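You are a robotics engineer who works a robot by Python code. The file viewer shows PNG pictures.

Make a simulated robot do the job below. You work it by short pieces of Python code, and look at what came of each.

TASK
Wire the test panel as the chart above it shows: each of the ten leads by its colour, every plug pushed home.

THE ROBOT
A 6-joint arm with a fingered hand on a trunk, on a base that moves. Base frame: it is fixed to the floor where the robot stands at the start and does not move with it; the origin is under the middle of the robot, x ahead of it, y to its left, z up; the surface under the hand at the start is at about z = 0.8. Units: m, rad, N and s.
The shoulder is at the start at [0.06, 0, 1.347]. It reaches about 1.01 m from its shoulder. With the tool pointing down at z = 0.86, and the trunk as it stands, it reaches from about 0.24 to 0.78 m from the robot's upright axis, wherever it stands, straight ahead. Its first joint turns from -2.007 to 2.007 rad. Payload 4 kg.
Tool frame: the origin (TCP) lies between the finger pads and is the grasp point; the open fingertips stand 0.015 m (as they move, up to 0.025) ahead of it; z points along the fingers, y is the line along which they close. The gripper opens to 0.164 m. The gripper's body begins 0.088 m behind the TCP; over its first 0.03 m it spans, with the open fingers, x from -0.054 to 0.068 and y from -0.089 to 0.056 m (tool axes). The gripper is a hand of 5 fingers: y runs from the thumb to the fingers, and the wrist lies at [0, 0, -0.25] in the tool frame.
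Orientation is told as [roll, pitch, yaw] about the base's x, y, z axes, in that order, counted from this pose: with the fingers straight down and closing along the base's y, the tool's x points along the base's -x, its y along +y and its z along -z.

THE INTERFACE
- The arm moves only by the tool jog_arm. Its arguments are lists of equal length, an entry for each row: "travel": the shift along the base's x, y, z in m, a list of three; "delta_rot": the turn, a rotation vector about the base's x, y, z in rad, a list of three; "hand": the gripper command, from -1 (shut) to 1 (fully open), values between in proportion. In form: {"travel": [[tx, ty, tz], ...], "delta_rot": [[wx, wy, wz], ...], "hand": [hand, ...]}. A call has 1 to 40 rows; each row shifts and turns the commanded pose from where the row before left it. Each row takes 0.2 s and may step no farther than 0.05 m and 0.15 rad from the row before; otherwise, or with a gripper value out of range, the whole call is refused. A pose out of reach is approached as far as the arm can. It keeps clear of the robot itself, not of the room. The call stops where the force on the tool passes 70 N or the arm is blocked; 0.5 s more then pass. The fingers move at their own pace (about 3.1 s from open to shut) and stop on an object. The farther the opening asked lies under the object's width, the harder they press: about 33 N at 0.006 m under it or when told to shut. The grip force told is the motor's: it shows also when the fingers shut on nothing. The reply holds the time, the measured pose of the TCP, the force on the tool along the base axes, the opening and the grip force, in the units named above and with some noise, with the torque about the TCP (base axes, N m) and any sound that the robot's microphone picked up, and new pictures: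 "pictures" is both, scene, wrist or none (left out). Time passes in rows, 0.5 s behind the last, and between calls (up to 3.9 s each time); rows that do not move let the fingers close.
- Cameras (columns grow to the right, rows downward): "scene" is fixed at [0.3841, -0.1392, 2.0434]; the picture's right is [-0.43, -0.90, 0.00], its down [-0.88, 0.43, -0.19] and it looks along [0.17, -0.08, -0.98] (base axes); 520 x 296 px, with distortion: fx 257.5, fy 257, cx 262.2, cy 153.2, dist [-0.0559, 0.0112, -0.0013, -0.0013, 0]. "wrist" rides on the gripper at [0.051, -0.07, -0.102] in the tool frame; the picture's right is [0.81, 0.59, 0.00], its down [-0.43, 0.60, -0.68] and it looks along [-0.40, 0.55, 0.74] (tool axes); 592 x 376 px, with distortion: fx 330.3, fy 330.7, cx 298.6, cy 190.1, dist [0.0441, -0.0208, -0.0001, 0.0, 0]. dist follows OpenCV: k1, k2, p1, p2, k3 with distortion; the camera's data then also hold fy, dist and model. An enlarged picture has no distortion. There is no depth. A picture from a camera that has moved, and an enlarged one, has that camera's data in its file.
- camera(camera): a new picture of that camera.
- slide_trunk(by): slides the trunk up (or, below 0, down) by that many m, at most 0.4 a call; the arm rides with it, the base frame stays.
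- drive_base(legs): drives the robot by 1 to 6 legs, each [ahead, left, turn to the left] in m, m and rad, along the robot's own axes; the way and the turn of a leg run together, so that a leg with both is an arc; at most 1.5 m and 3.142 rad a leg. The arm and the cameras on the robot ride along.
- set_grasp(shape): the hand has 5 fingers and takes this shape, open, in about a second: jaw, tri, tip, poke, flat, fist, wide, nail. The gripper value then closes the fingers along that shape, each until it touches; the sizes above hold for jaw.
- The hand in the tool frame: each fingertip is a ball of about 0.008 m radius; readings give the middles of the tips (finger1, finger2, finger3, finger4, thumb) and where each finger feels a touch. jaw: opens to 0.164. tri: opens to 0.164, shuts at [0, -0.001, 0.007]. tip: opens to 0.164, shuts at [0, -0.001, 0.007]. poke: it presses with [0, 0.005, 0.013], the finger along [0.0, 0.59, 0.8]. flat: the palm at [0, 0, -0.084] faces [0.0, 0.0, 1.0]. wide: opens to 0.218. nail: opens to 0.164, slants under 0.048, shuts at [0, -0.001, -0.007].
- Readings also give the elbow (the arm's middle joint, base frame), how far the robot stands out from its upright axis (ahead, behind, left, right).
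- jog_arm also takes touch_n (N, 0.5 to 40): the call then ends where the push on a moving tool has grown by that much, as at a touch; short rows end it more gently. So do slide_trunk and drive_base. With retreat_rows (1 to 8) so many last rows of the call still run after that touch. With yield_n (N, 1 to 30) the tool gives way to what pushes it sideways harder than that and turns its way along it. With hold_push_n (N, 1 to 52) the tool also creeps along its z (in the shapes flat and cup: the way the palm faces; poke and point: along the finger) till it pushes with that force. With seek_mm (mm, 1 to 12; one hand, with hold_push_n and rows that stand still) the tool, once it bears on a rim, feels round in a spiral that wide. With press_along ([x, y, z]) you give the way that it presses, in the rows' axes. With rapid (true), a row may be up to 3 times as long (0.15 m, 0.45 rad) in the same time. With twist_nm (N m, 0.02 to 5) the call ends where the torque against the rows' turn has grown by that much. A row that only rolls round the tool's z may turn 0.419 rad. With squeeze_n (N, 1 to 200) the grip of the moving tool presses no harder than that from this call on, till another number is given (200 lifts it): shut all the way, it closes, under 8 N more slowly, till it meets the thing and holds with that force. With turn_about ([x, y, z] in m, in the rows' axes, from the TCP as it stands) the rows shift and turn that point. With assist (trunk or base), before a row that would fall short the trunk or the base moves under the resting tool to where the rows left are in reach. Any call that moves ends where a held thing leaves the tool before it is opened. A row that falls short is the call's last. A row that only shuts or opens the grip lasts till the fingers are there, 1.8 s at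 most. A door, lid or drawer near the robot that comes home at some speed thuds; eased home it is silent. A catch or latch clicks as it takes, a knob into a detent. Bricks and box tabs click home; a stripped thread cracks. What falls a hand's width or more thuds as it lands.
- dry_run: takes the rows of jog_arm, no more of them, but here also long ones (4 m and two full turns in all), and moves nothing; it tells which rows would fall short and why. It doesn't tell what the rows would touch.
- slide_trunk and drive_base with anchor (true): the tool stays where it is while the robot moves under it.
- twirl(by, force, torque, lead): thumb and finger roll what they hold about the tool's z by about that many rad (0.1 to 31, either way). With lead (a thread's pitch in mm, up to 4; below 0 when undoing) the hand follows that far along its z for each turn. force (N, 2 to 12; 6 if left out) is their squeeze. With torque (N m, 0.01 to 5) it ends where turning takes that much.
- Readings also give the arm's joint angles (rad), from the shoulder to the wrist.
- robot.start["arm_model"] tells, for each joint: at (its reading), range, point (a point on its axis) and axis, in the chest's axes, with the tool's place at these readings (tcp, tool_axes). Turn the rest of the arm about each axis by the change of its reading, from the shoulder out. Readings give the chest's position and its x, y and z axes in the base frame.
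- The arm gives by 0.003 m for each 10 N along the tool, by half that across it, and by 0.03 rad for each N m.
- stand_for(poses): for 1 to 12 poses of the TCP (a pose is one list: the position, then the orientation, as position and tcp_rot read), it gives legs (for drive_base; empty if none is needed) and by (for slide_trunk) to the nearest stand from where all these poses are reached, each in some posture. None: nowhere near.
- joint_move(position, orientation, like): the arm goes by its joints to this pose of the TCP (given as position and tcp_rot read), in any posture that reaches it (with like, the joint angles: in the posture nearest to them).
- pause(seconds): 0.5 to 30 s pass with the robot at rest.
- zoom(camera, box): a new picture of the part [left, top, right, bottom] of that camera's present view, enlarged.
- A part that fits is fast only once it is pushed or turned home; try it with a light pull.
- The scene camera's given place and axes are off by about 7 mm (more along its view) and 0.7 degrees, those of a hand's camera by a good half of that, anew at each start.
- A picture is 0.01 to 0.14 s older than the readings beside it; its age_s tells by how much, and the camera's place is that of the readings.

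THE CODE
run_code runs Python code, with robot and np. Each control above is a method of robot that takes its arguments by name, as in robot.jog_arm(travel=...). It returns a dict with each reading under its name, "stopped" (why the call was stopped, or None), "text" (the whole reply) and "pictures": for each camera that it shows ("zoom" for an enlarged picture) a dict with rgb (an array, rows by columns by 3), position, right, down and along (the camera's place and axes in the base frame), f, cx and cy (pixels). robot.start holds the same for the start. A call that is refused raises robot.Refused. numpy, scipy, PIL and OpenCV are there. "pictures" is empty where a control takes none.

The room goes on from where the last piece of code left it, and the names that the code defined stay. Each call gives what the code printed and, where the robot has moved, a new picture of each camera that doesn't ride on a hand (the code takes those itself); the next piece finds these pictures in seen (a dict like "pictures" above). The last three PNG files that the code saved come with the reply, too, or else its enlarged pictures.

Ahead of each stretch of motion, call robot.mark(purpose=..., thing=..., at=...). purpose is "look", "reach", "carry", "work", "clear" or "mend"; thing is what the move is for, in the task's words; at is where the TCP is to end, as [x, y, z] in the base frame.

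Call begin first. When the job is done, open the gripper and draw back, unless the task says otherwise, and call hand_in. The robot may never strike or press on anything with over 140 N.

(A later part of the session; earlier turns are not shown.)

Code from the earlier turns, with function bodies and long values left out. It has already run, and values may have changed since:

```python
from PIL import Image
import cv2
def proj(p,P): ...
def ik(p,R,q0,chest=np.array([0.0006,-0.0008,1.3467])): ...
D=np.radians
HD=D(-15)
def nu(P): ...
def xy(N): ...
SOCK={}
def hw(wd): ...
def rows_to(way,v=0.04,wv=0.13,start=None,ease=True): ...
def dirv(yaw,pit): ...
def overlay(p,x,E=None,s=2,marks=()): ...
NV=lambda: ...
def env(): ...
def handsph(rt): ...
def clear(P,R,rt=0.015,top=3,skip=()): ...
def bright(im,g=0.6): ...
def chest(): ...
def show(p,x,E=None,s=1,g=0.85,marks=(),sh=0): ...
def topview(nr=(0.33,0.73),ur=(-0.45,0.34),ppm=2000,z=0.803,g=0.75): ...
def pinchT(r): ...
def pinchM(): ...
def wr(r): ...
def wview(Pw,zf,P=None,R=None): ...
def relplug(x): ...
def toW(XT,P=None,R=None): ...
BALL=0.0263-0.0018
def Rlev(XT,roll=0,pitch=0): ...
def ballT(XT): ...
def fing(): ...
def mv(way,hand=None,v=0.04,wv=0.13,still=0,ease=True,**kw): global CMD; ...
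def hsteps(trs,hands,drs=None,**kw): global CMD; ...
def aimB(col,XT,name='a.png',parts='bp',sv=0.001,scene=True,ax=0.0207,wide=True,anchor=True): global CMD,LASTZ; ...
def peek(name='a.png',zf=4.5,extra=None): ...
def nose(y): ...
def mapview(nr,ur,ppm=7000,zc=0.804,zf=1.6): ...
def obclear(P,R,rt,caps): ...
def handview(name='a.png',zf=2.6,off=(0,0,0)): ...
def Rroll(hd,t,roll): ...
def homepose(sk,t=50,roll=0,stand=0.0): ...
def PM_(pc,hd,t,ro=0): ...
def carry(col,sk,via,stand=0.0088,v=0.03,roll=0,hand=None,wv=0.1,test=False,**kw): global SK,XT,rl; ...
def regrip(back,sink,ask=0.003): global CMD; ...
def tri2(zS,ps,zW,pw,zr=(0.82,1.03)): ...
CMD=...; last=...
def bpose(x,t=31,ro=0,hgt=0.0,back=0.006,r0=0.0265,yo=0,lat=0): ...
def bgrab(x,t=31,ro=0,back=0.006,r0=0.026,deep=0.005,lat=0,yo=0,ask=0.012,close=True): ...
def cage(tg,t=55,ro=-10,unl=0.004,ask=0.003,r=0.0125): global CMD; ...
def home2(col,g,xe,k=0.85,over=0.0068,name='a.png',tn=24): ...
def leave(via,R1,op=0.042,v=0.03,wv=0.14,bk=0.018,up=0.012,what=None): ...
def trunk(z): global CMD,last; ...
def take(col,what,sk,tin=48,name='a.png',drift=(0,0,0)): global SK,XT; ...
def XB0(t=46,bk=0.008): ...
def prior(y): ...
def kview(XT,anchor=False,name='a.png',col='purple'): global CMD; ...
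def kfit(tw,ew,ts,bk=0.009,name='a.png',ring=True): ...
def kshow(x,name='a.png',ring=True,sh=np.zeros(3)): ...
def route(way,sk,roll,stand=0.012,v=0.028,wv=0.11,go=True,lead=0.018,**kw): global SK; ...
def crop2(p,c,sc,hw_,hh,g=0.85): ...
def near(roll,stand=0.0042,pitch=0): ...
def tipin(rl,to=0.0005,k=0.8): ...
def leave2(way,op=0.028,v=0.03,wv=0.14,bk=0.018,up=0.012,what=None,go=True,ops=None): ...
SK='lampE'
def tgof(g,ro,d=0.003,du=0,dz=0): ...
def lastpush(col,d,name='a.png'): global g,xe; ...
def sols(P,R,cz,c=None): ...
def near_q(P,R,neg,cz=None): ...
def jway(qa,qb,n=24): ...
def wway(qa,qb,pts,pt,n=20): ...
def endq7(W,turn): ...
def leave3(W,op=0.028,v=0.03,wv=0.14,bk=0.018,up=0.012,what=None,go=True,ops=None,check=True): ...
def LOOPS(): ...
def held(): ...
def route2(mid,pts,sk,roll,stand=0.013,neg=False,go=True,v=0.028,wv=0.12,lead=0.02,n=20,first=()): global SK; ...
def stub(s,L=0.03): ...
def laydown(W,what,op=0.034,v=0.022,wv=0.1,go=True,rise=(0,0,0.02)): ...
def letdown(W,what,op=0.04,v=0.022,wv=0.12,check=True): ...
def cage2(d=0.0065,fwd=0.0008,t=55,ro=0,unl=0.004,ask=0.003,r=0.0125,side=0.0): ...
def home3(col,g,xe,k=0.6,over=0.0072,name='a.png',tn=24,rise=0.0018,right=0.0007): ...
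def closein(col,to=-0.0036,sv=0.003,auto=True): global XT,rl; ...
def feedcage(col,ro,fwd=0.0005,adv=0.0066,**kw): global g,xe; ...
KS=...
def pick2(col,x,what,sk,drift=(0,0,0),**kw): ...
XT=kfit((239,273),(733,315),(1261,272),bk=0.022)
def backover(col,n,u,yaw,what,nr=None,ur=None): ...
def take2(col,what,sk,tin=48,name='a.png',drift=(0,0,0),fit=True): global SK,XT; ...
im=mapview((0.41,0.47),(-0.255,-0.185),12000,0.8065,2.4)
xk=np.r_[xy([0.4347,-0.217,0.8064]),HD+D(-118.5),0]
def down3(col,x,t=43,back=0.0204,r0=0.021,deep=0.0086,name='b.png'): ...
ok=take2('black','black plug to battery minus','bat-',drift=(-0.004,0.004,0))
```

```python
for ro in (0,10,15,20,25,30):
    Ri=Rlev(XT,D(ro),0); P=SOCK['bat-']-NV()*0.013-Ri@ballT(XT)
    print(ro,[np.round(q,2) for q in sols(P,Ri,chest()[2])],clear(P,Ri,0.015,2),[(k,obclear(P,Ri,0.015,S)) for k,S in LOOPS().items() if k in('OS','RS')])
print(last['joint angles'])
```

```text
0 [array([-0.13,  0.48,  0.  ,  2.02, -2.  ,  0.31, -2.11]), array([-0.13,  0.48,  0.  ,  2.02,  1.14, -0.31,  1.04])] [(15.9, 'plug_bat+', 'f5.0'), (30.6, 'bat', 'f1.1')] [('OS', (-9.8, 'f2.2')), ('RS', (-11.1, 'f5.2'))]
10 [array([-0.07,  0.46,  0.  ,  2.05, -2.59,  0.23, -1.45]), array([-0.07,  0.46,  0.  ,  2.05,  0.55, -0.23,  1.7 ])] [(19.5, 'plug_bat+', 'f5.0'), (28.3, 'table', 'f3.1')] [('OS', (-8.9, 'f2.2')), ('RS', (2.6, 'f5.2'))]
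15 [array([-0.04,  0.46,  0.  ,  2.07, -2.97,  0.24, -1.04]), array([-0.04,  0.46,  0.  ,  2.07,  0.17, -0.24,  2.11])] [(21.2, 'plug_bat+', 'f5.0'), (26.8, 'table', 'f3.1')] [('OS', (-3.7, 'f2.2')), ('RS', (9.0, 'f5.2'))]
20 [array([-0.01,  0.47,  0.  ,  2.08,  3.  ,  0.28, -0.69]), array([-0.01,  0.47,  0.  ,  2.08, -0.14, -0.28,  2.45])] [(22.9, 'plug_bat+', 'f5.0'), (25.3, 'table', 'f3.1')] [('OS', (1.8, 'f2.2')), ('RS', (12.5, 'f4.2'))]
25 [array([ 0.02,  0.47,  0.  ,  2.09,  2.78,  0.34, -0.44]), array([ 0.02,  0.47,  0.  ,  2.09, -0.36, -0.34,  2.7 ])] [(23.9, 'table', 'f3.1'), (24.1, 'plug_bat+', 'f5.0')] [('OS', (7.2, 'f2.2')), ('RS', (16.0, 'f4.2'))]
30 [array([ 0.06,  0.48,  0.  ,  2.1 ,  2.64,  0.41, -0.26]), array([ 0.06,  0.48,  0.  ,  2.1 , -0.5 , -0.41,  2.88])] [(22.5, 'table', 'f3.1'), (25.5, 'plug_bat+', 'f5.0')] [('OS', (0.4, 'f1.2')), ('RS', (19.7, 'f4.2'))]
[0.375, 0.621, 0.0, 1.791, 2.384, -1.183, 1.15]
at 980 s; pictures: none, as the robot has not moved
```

```python
from PIL import ImageDraw
def plot3(poses,name='a.png',nr=(0.38,0.74),ur=(-0.1,0.36),zr=(0.79,1.12),rt=0.013,sc=1500,loops=None):
    cols={'BS':(0,0,255),'OS':(255,140,0),'GS':(0,160,0),'KS':(0,0,0),'VS':(140,0,200),'RS':(255,0,0),'PS':(255,100,180),'YS':(200,180,0)}
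    rows=[]
    for P,R in poses:
        c,rad,nm=handsph(rt); X=nu(P+c@R.T); ims=[]
        for (ax,r0,sg),(ay,r1,sg1) in [((1,ur,-1),(0,nr,-1)),((0,nr,1),(2,zr,-1)),((1,ur,-1),(2,zr,-1))]:
            W_=int((r0[1]-r0[0])*sc); H_=int(max(nr[1]-nr[0],zr[1]-zr[0])*sc); im=Image.new('RGB',(W_,H_),'white'); d=ImageDraw.Draw(im)
            f=lambda p:((p[ax]-r0[0])*sc if sg>0 else (r0[1]-p[ax])*sc,(r1[1]-p[ay])*sc)
            for k,(lo,hi) in env().items():
                a_,b_=f(lo),f(hi); d.rectangle([min(a_[0],b_[0]),min(a_[1],b_[1]),max(a_[0],b_[0]),max(a_[1],b_[1])],outline=(190,190,190))
            for p,r,n_ in zip(X,rad,nm):
                x,y=f(p); r*=sc; d.ellipse([x-r,y-r,x+r,y+r],outline=(60,60,60) if n_.startswith(('cam','st')) else (0,150,150))
            for k,S in LOOPS().items():
                if loops and k not in loops: continue
                for p,r in S: x,y=f(nu(p)); d.ellipse([x-3,y-3,x+3,y+3],fill=cols[k])
            d.rectangle([0,0,W_-1,H_-1],outline=0); ims.append(np.array(im))
        rows.append(np.hstack(ims))
    Image.fromarray(np.vstack(rows)).save(name)
ps=[]
for ro in (0,20):
    Ri=Rlev(XT,D(ro),0); ps.append((SOCK['bat-']-NV()*0.004-Ri@ballT(XT),Ri))
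plot3(ps,loops=('OS','RS')); print(sorted(set(handsph(0.013)[2])))
```

```text
['cam', 'f1.0', 'f1.1', 'f1.2', 'f2.0', 'f2.1', 'f2.2', 'f3.0', 'f3.1', 'f3.2', 'f4.0', 'f4.1', 'f4.2', 'f5.0', 'f5.1', 'f5.2', 'palm', 'wrist']
at 980 s; pictures: a.png
```

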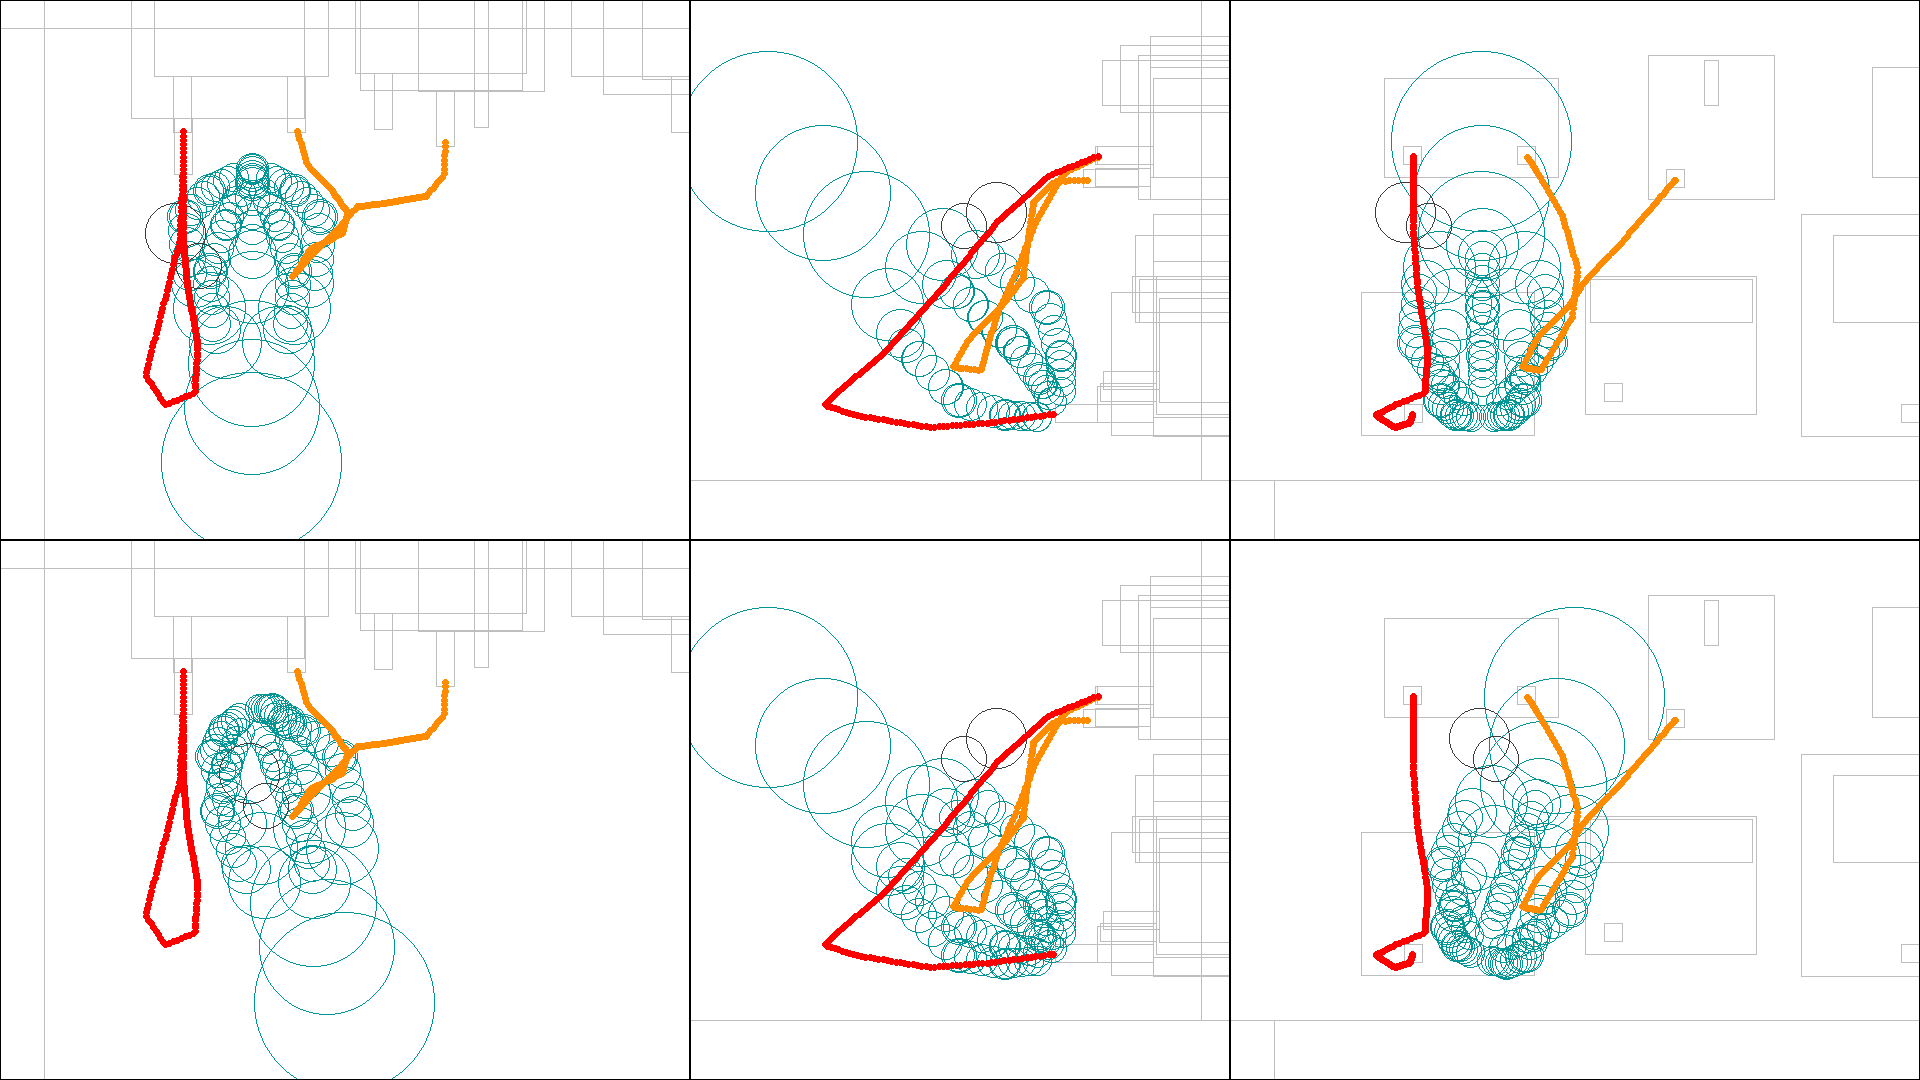

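```python
KSold=KS; del KS
for t_ in (47,55):
    print(t_,np.round(near_q(*homepose('bat-',t_,12),True),2))
route2(((.50,.18,.868),0,47,12),[(.435,-.10,.925),(.44,.0,.93),(.445,.09,.915),(.46,.15,.89)],'bat-',12,neg=True,go=False,first=[((.428,-.19,.872),-114,43,0)],stand=0.012)
```

```text
47 [-0.04  0.51  0.    1.98  0.39 -0.2   1.85]
55 [-0.07  0.52  0.    2.05  0.36 -0.42  1.91]
clear (21.8, 'plug_bat+', 'f5.0') [('BS', (52.1, 'f4.2')), ('OS', (-8.5, 'f2.2')), ('GS', (80.8, 'f5.1')), ('VS', (73.4, 'f4.1')), ('RS', (-1.4, 'f5.2'))] q [-0.16 -0.04  0.    1.96  0.44 -1.15  1.12] [ 0.28  0.43  0.    2.61  2.28 -0.31  1.86]
[ 0.425 -0.215  0.836] [-117.   -4.]
[ 0.422 -0.198  0.876] [-109.   -2.]
[ 0.429 -0.169  0.895] [-97.   1.]
[ 0.435 -0.139  0.914] [-85.   4.]
[ 0.442 -0.104  0.927] [-72.   6.]
[ 0.448 -0.062  0.93 ] [-59.   8.]
[ 0.453 -0.016  0.932] [-47.   9.]
[0.459 0.036 0.924] [-33.   9.]
[0.465 0.092 0.913] [-20.   7.]
[0.48  0.143 0.892] [-9.  4.]
[0.517 0.178 0.869] [-0.  1.]
[0.568 0.187 0.854] [0. 0.]
[0.615 0.191 0.844] [ 0. -0.]
26 [-0.06  0.46  0.    2.06  0.4  -0.23  1.86]
at 980 s; pictures: none, as the robot has not moved
```

```python
route2(((.50,.185,.866),0,47,12),[(.45,-.10,.912),(.465,.0,.915),(.462,.09,.90),(.468,.155,.88)],'bat-',12,neg=True,go=False,first=[((.428,-.19,.872),-114,43,0)],stand=0.012)
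def testpath(mid,pts,neg,first=(),n=20,loops=('OS','RS')):
    W0=[PM_(*w) for w in first]; q=np.array(last['joint angles'])
    for P,R in rows_to(W0,0.02,0.1,start=CMD)[2] if W0 else [CMD]: q,e=ik(P,R,q,chest())
    W1,Q=wway(q,near_q(*PM_(*mid),neg),pts,pinchM(),n)
    for (P,R),q in list(zip(W1,Q))[::2]+[(W1[-1],Q[-1])]: print(np.round(nu(P+R@pinchM()),3),np.round(q,2),[obclear(P,R,0.012,globals()[k]) for k in loops])
testpath(((.50,.185,.866),0,47,12),[(.45,-.10,.912),(.465,.0,.915),(.462,.09,.90),(.468,.155,.88)],True,[((.428,-.19,.872),-114,43,0)])
```

```text
clear (21.8, 'plug_bat+', 'f5.0') [('BS', (51.3, 'f4.2')), ('OS', (-8.5, 'f2.2')), ('GS', (79.8, 'f5.1')), ('VS', (72.4, 'f4.1')), ('RS', (-4.1, 'f5.2'))] q [-0.15  0.05  0.    1.95  0.47 -1.15  1.12] [ 0.28  0.44  0.    2.55  2.28 -0.32  1.85]
[ 0.425 -0.215  0.837] [-117.   -4.]
[ 0.424 -0.197  0.875] [-109.   -2.]
[ 0.436 -0.167  0.89 ] [-96.   1.]
[ 0.449 -0.134  0.906] [-84.   4.]
[ 0.46  -0.096  0.914] [-71.   7.]
[ 0.47  -0.053  0.916] [-58.   8.]
[ 0.479 -0.004  0.915] [-44.   8.]
[0.48  0.05  0.907] [-31.   7.]
[0.483 0.107 0.894] [-17.   5.]
[0.495 0.161 0.876] [-5.  2.]
[0.539 0.187 0.86 ] [0. 0.]
[0.593 0.191 0.847] [0. 0.]
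[0.624 0.191 0.844] [ 0. -0.]
25 [-0.06  0.46  0.    2.06  0.4  -0.23  1.86]
[ 0.432 -0.172  0.88 ] [ 0.28  0.44  0.    1.95  2.28 -1.15  1.12] [(110.9, 'wrist'), (215.9, 'wrist')]
[ 0.441 -0.135  0.896] [ 0.16  0.33  0.    2.11  2.09 -1.06  1.2 ] [(138.7, 'wrist'), (195.9, 'wrist')]
[ 0.45  -0.099  0.912] [ 0.07  0.23  0.    2.24  1.9  -0.97  1.27] [(162.2, 'palm'), (203.9, 'wrist')]
[ 0.456 -0.059  0.913] [-0.01  0.16  0.    2.36  1.71 -0.89  1.35] [(152.4, 'f5.2'), (202.3, 'palm')]
[ 0.462 -0.018  0.914] [-0.06  0.11  0.    2.44  1.52 -0.8   1.43] [(134.5, 'f5.2'), (183.2, 'f4.2')]
[0.464 0.022 0.911] [-0.1   0.07  0.    2.5   1.32 -0.71  1.5 ] [(129.8, 'f5.1'), (155.2, 'f4.2')]
[0.463 0.062 0.905] [-0.12  0.05  0.    2.54  1.13 -0.62  1.58] [(113.8, 'f5.1'), (126.7, 'f4.2')]
[0.463 0.102 0.896] [-0.14  0.06  0.    2.55  0.94 -0.54  1.66] [(92.7, 'f5.0'), (100.6, 'f4.2')]
[0.467 0.141 0.884] [-0.15  0.09  0.    2.52  0.75 -0.45  1.73] [(71.6, 'f5.0'), (67.3, 'f4.1')]
[0.486 0.172 0.872] [-0.14  0.17  0.    2.44  0.56 -0.36  1.81] [(45.5, 'f1.0'), (31.0, 'f5.1')]
[0.5   0.185 0.866] [-0.13  0.22  0.    2.38  0.47 -0.32  1.85] [(33.8, 'f1.0'), (11.9, 'f5.1')]
at 980 s; pictures: none, as the robot has not moved
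```

```python
ok=route2(((.505,.18,.866),0,47,13),[(.452,-.10,.912),(.473,.0,.915),(.474,.09,.90),(.478,.15,.88)],'bat-',13,neg=True,first=[((.428,-.19,.872),-114,43,0)],stand=0.013,v=0.026)
print(ok,last['joint angles'])
if ok: XT,rl=aimB('black',XT)
Image.fromarray(topview()).save('b.png')
```

```text
clear (22.6, 'plug_bat+', 'f5.0') [('BS', (51.3, 'f4.2')), ('OS', (-7.2, 'f2.2')), ('GS', (79.9, 'f5.1')), ('VS', (72.5, 'f4.1')), ('RS', (-0.1, 'f5.2'))] q [-0.12  0.07  0.    1.95  0.37 -1.15  1.12] [ 0.28  0.44  0.    2.53  2.27 -0.31  1.94]
t 987.8 nu [0.6055 0.1897 0.8548] err [0.5 0.2 1. ] F [-0.2  0.4  0. ] stop None []
r [ 9.1  8.7 11.9 12.   7.2] z [7.6 7.8 4.9 6.1 6.4] pair gap 14.4 w 0.0007 g 7.9 touch(fwd,left,up) 
NO HOLD
False [-0.052, 0.457, 0.0, 2.063, 0.323, -0.229, 1.943]
at 988 s; pictures: scene, b.png
```

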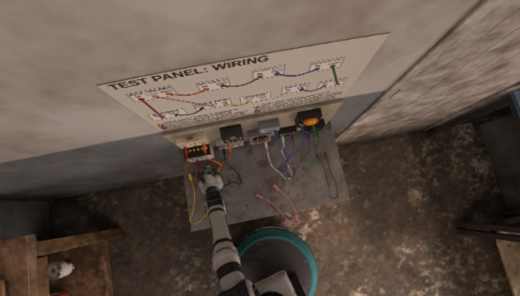

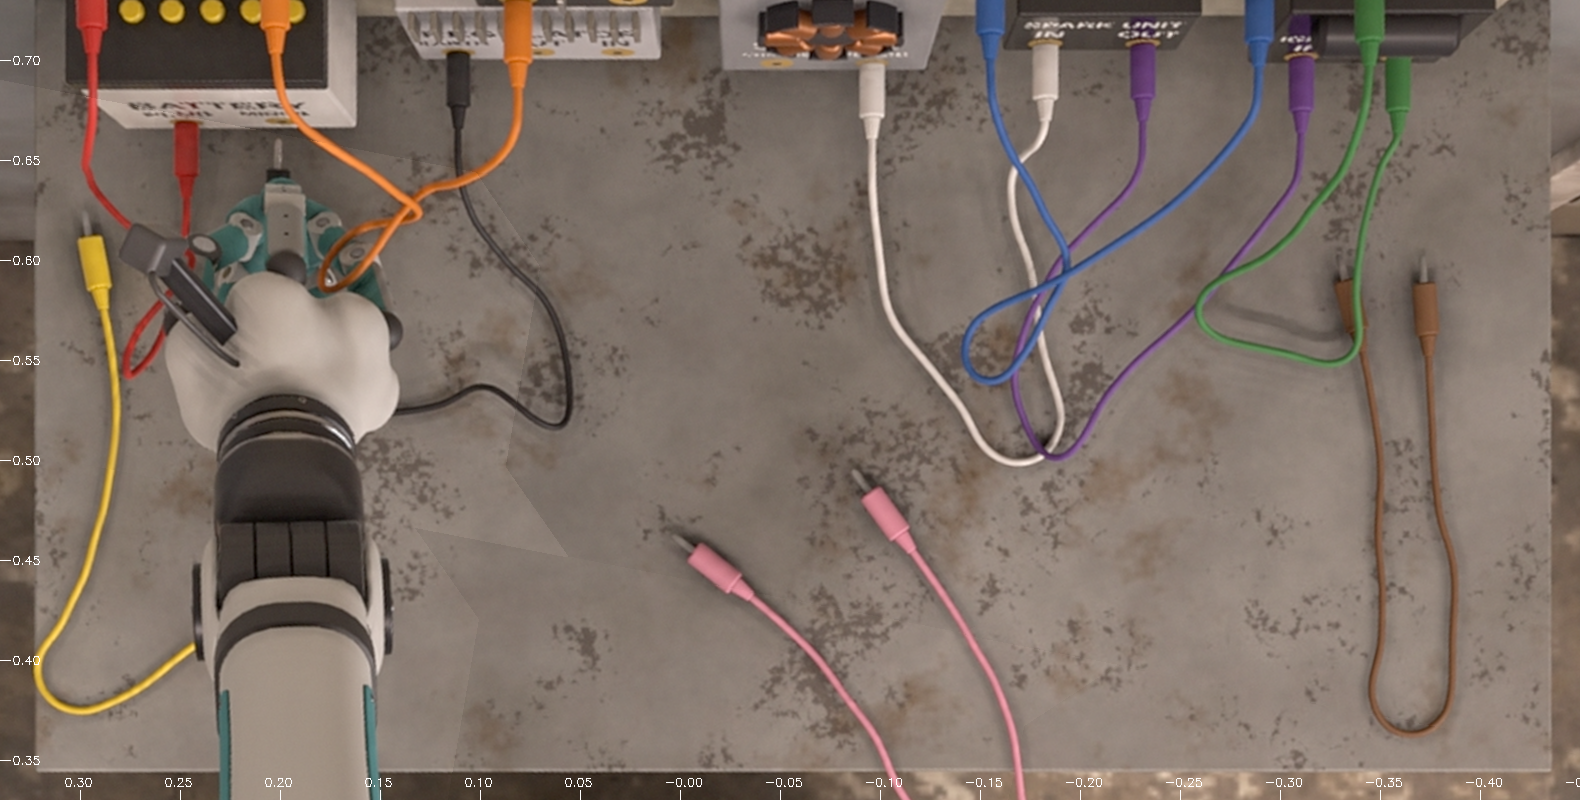

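```python
z=kview(XT,False,'a.png','black'); handview('b.png'); print(last['touch'],last['fingertips'])
```

```text
ring [0. 0. 0.] None scene [0. 0. 0.] 0
Traceback (most recent call last):
  File "code447", line 1, in <module>
    z=kview(XT,False,'a.png','black'); handview('b.png'); print(last['touch'],last['fingertips'])
                                                                ~~~~^^^^^^^^^
KeyError: 'touch'
at 988 s; pictures: a.png, b.png
```

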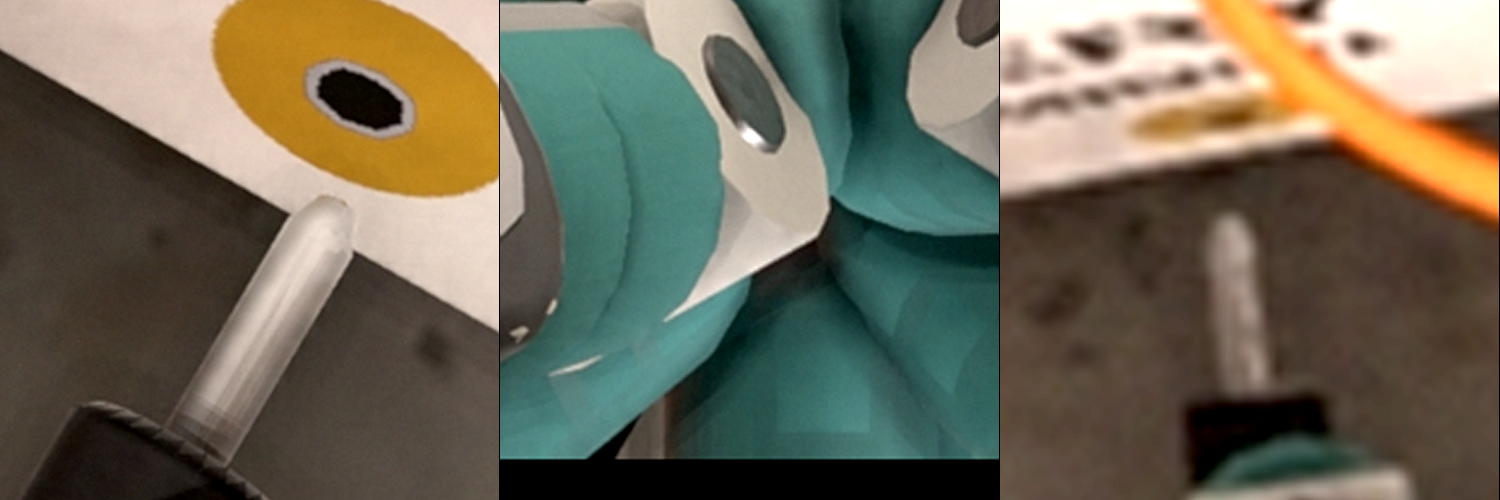

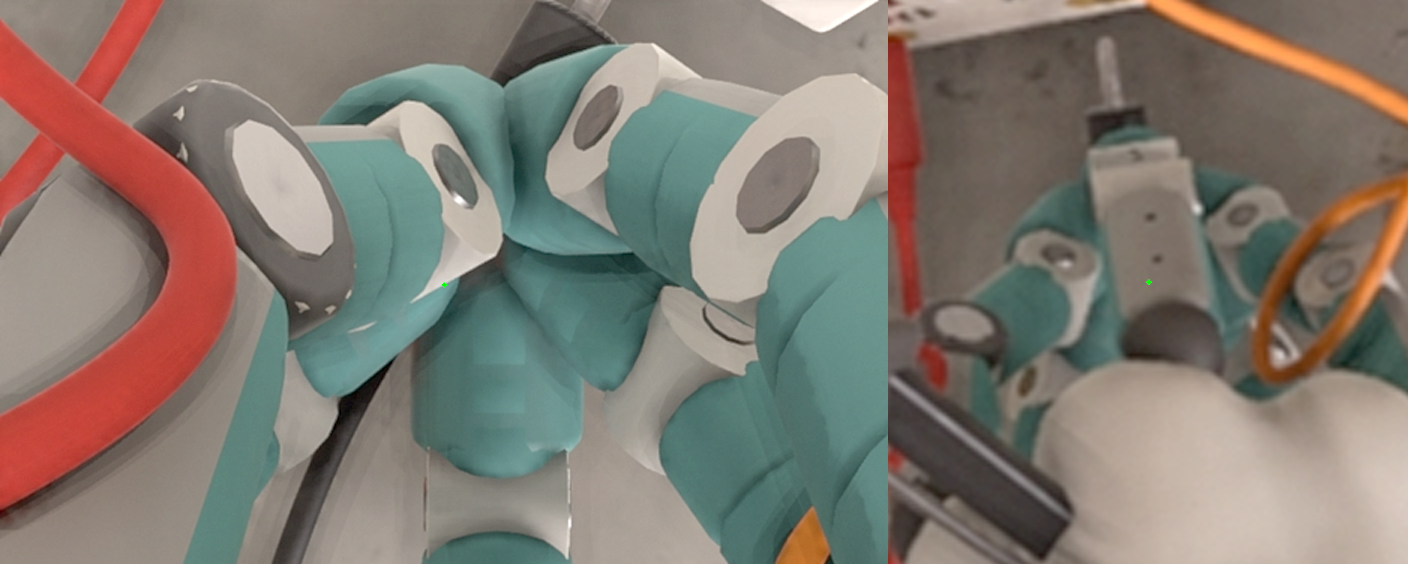

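```python
XTold=XT.copy(); print('expected ball',np.round(nu(toW(XT)[:3]+dirv(*toW(XT)[3:5])*BALL-SOCK[SK])*1000,1))
XT,rl=aimB('black',XT,'a.png',sv=0.003)
print('t_in',np.degrees(np.arcsin(XT[5])))
p=robot.camera(camera='wrist')['pictures']['wrist']; Image.fromarray(cv2.resize(p['rgb'],None,fx=2.5,fy=2.5,interpolation=cv2.INTER_CUBIC)).save('b.png')
```

```text
expected ball [-12.8   0.1   0.4]
cands [(np.float64(39.6), [-3.9, 12.9]), (np.float64(39.0), [-3.2, 15.3]), (np.float64(38.1), [-1.9, 21.8]), (np.float64(38.0), [-2.0, 21.8]), (np.float64(37.7), [-2.5, 19.4])]
ring [-0.8 -2.  -0.2] 96 scene [0. 0. 0.] 0.4 | ball rel [-12.    0.3   6.4] yaw -3.8 pitch 13.0 pinch [-21.1  -0.9   3.6] [42, 44] 0.31 [0.5 0.3 1.1 0.3 1.3] sh [-0.1  0.1 -0. ]
t_in 33.21667156136207
at 988 s; pictures: a.png, b.png
```

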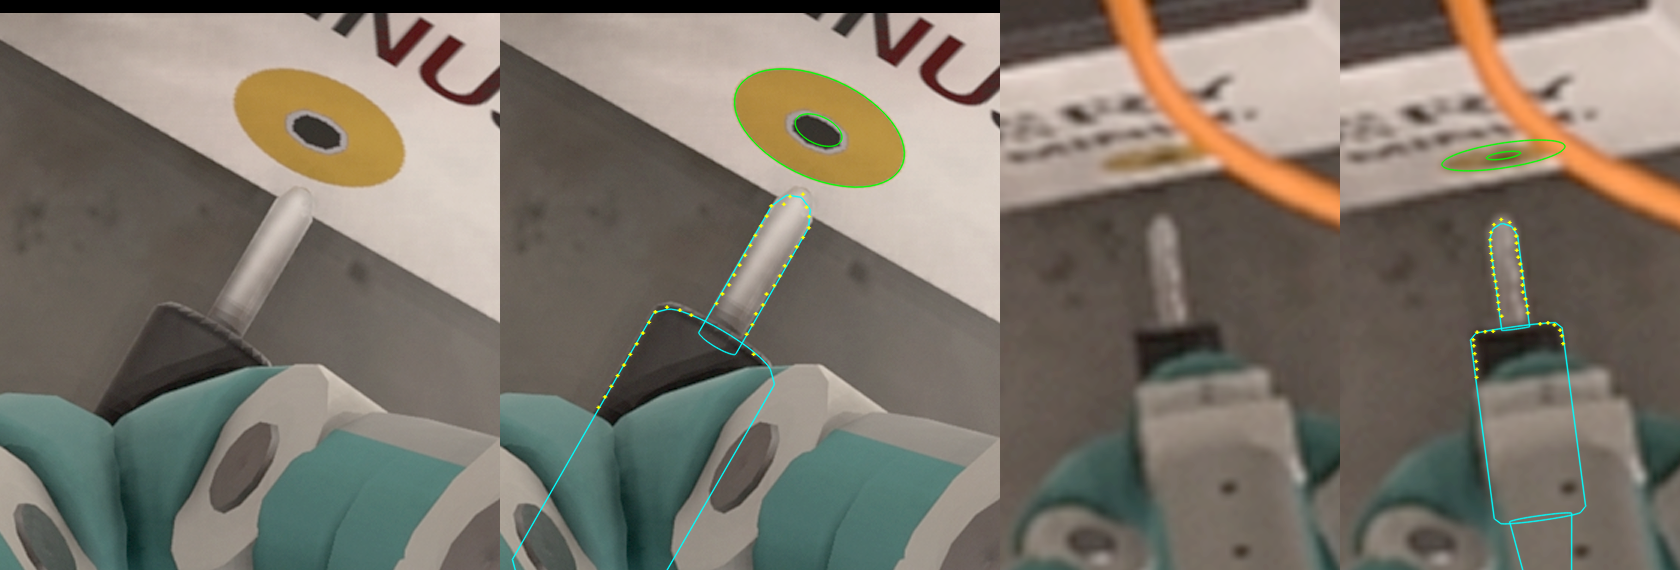

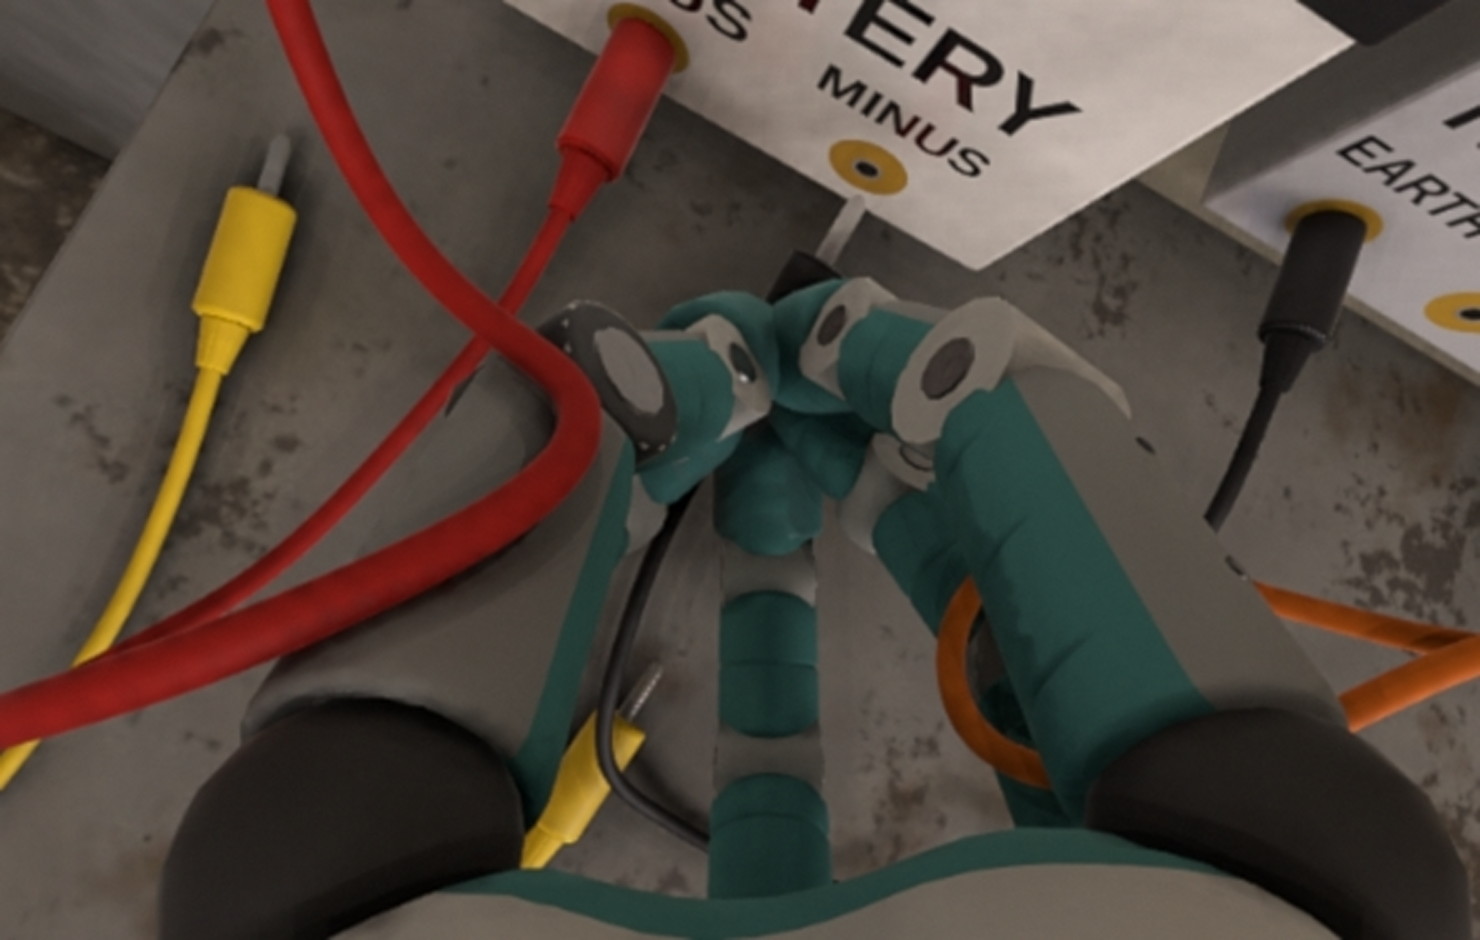

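```python
for pt in (13,9,6,3,0):
    Ri=Rlev(XT,D(13),D(pt)); P=SOCK[SK]-NV()*0.0042-Ri@ballT(XT); q=np.array(last['joint angles'])
    for P_,R_ in rows_to([(P,Ri)],0.002,0.01,start=CMD)[2]: q,e=ik(P_,R_,q,chest())
    print(pt,np.round(nu(P-CMD[0])*1000,1),np.round(q,2),clear(P+NV()*0.012,Ri,0.012,3))
```

```text
13 [ 7.9 -0.9 -6.2] [-0.04  0.49  0.    2.03  0.25 -0.22  2.  ] [(11.5, 'bat', 'f1.1'), (13.9, 'plug_bat+', 'f5.1'), (24.1, 'table', 'f3.1')]
9 [ 8.3 -1.5 -3.3] [-0.03  0.48  0.    1.99  0.17 -0.1   2.06] [(9.2, 'bat', 'f1.1'), (16.5, 'plug_bat+', 'f5.1'), (28.6, 'table', 'f3.1')]
6 [ 8.7 -2.  -1.1] [-0.02  0.48  0.    1.96 -0.51 -0.02  2.73] [(7.4, 'bat', 'f1.1'), (18.0, 'plug_bat+', 'f5.0'), (29.6, 'plug_fusI', 'cam')]
3 [ 9.2 -2.5  1. ] [-0.01  0.48  0.    1.92 -2.71 -0.08  4.93] [(5.5, 'bat', 'f1.1'), (19.3, 'plug_bat+', 'f5.0'), (23.3, 'plug_fusI', 'cam')]
0 [ 9.9 -3.   3.1] [0.   0.49 0.   1.89 0.35 0.16 1.87] [(3.6, 'bat', 'f1.1'), (17.4, 'plug_fusI', 'cam'), (20.7, 'plug_bat+', 'f5.0')]
at 988 s; pictures: none, as the robot has not moved
```

```python
robot.mark(purpose='work',thing='push the black plug into battery minus',at=(CMD[0]+NV()*0.03).tolist())
near(13,0.0040,9.5); print(last['joint angles']); XT,rl=aimB('black',XT,'a.png',sv=0.003); print('t_in',np.degrees(np.arcsin(XT[5])))
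kview(XT,True,'b.png','black')
```

```text
t 988.8 nu [0.6131 0.1879 0.8504] err [-1.3 -2.2 -0.3] F [-0.1 -0.3  0.6] stop None []
r [ 9.1  8.7 11.9 12.   7.2] z [7.6 7.8 4.9 6.1 6.4] pair gap 14.4 w 0.0007 g 8.0 touch(fwd,left,up) 
[-0.026, 0.476, 0.0, 2.005, 0.173, -0.119, 2.066]
cands [(np.float64(37.2), [-1.4, 13.4]), (np.float64(37.2), [-1.4, 13.4]), (np.float64(36.0), [-0.6, 16.9]), (np.float64(35.4), [-0.7, 16.2]), (np.float64(35.2), [-0.7, 16.6])]
ring [ 0.2 -0.1  0.1] 87 scene [0. 0. 0.] 0.33 | ball rel [-4.8 -0.6  1. ] yaw -1.6 pitch 13.3 pinch [-21.1  -0.5   5.6] [42, 38] 0.25 [0.4 0.3 1.2 0.3 1.4] sh [ 0.1 -0.2 -0. ]
t_in 29.41644974009538
ring [ 0. -0.  0.] 86 scene [0. 0. 0.] 0.32
at 989 s; pictures: scene, a.png, b.png
```

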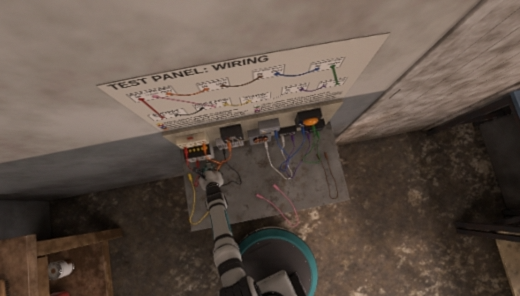

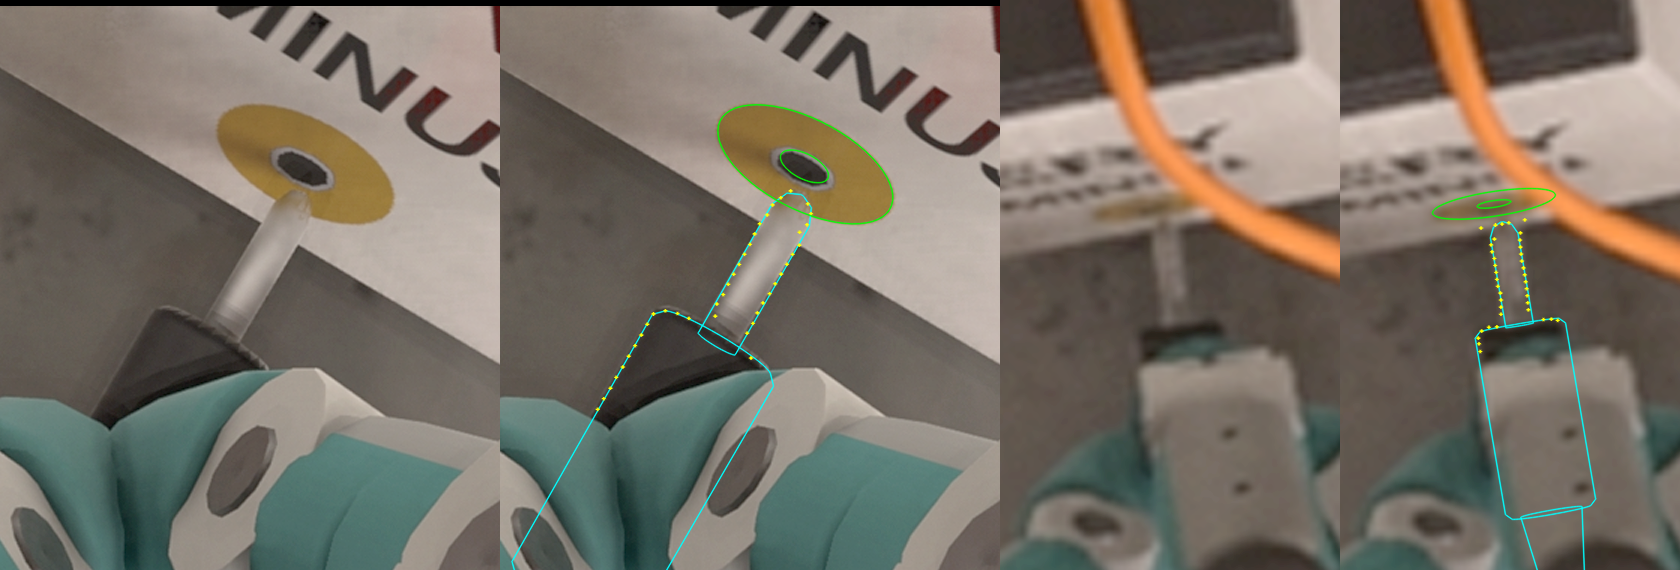

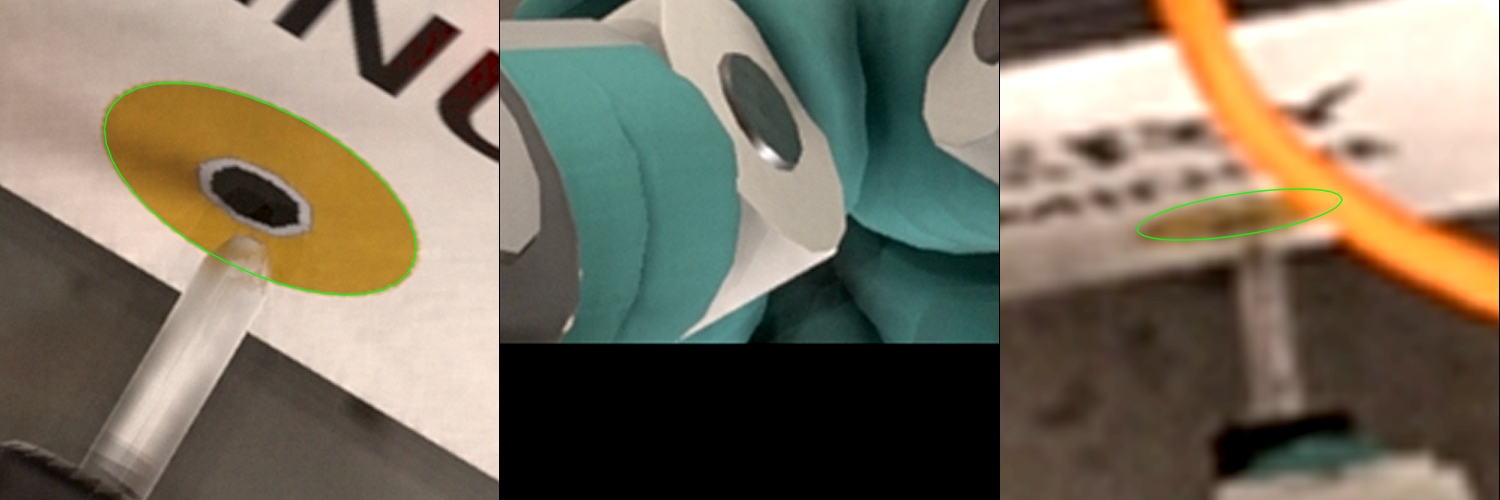

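```python
tipin(rl,k=0.9,to=0.0008); peek('a.png'); print(nu(np.array(last['contact_force'])))
```

```text
t 990.3 nu [0.6181 0.1893 0.848 ] err [-1.1 -0.6 -1.6] F [-3.5 -0.2 -0.2] stop None []
r [ 9.1  8.7 12.1 12.   7.2] z [7.6 7.8 5.6 6.1 6.4] pair gap 14.8 w 0.0007 g 7.8 touch(fwd,left,up) 4:[ 4.5  5.1 -2.9]
[-3.4673 -0.1664 -0.2   ]
at 990 s; pictures: scene, a.png
```

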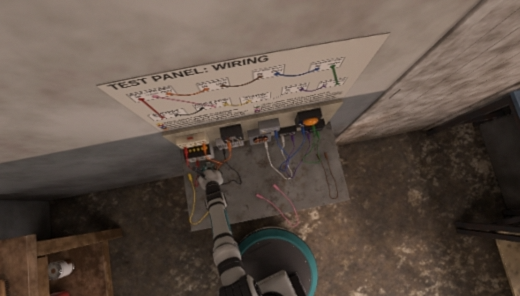

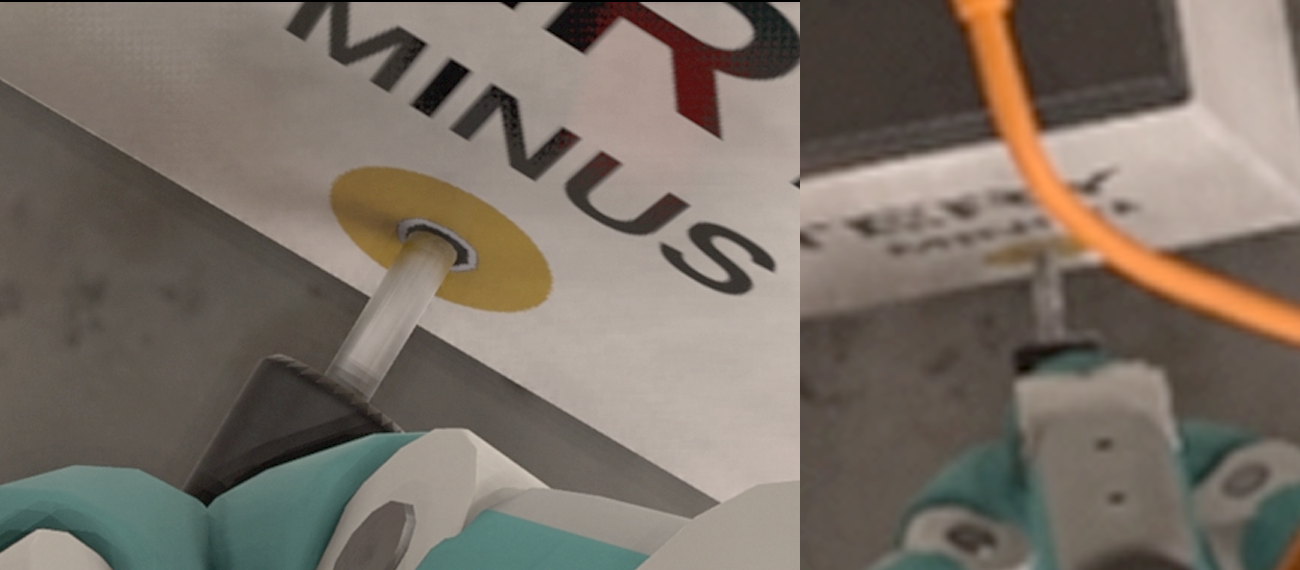

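```python
XT2,rl=aimB('black',XT,'a.png',sv=0.003,wide=False); print('t_in',np.degrees(np.arcsin(XT2[5])))
z=wview(SOCK[SK],6); c=proj(z,SOCK[SK])[0]; im=crop2(z,c,4.0,450,400,0.7); Image.fromarray(im).save('b.png'); print(last['joint angles'],nu(np.array(last['position'])),nu(CMD[0]))
```

```text
cands [(np.float64(33.1), [-2.6, 9.8])]
ring [ 0.6 -0.6  0.4] 86 scene [0. 0. 0.] 0.32 | ball rel [ 0.1  0.1 -1.8] yaw -2.5 pitch 10.0 pinch [-20.7  -0.9   4.1] [43, 36] 0.29 [0.5 0.3 1.3 0.3 1.4] sh [-0.2  0.4  0. ]
t_in 32.44565959557829
[-0.024, 0.487, 0.0, 1.988, 0.176, -0.112, 2.061] [0.6185 0.1882 0.8485] [0.6186 0.1905 0.8492]
at 990 s; pictures: a.png, b.png
```

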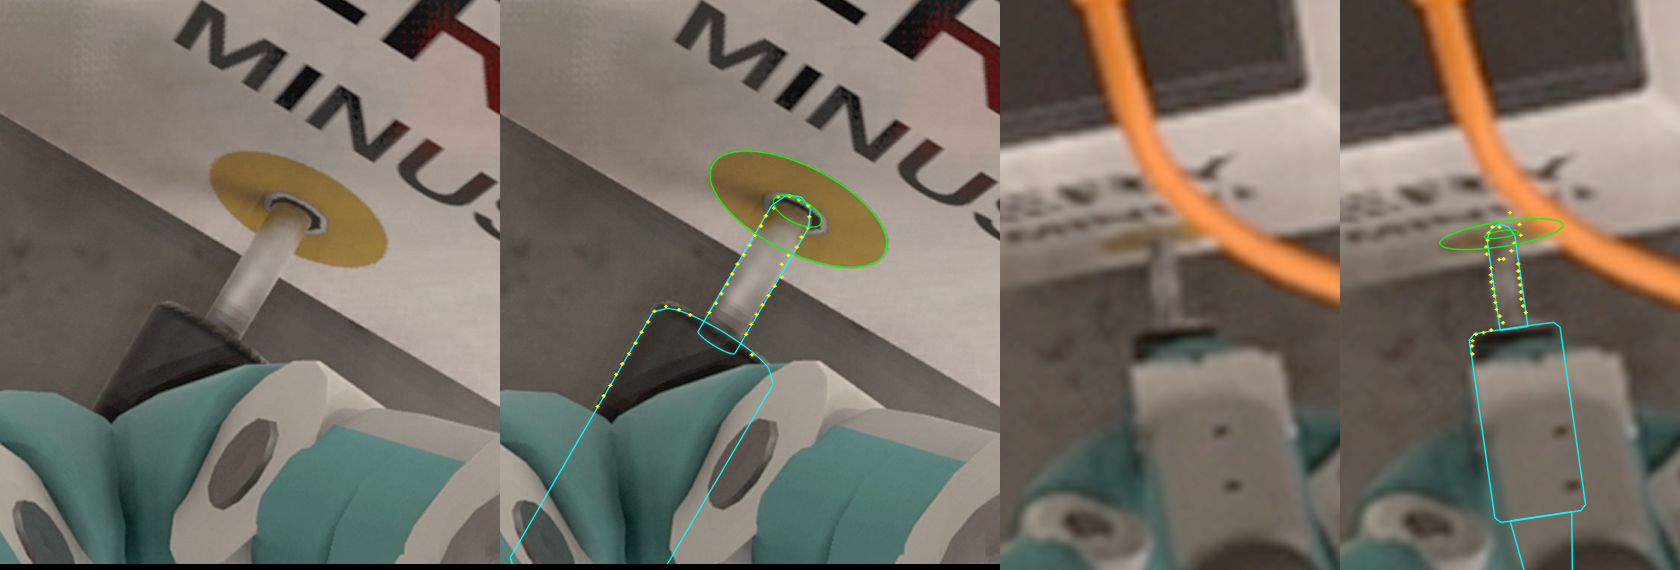

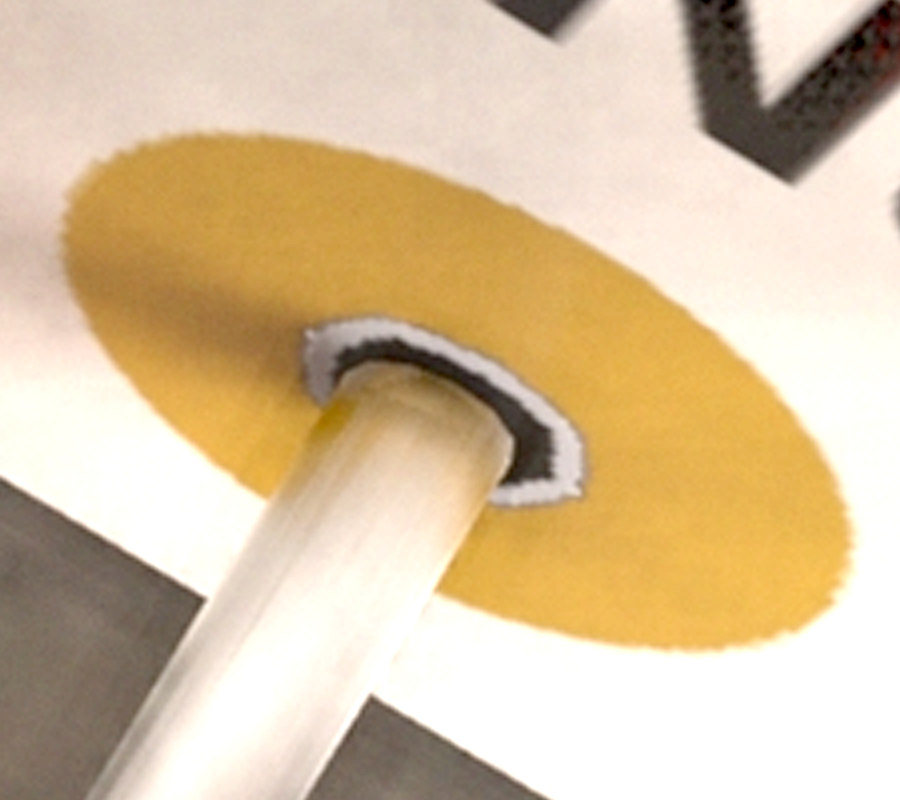

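```python
XT=XT2
mv([(CMD[0]+xy([0.0002,-0.0003,0.0017]),CMD[1]),(CMD[0]+xy([0.0025,-0.0003,0.003]),CMD[1])],v=0.0012,ease=False); fing(); peek('a.png')
```

```text
t 991.3 nu [0.6193 0.1898 0.8509] err [-1.7 -0.4 -1.3] F [-7.9  0.   0.7] stop None []
r [ 8.8  8.8 12.3 12.8  7.2] z [7.  7.5 6.  6.4 6.4] pair gap 14.0 w 0.0007 g 7.5 touch(fwd,left,up) 4:[ 4.2  3.9 -2.5]
at 991 s; pictures: scene, a.png
```

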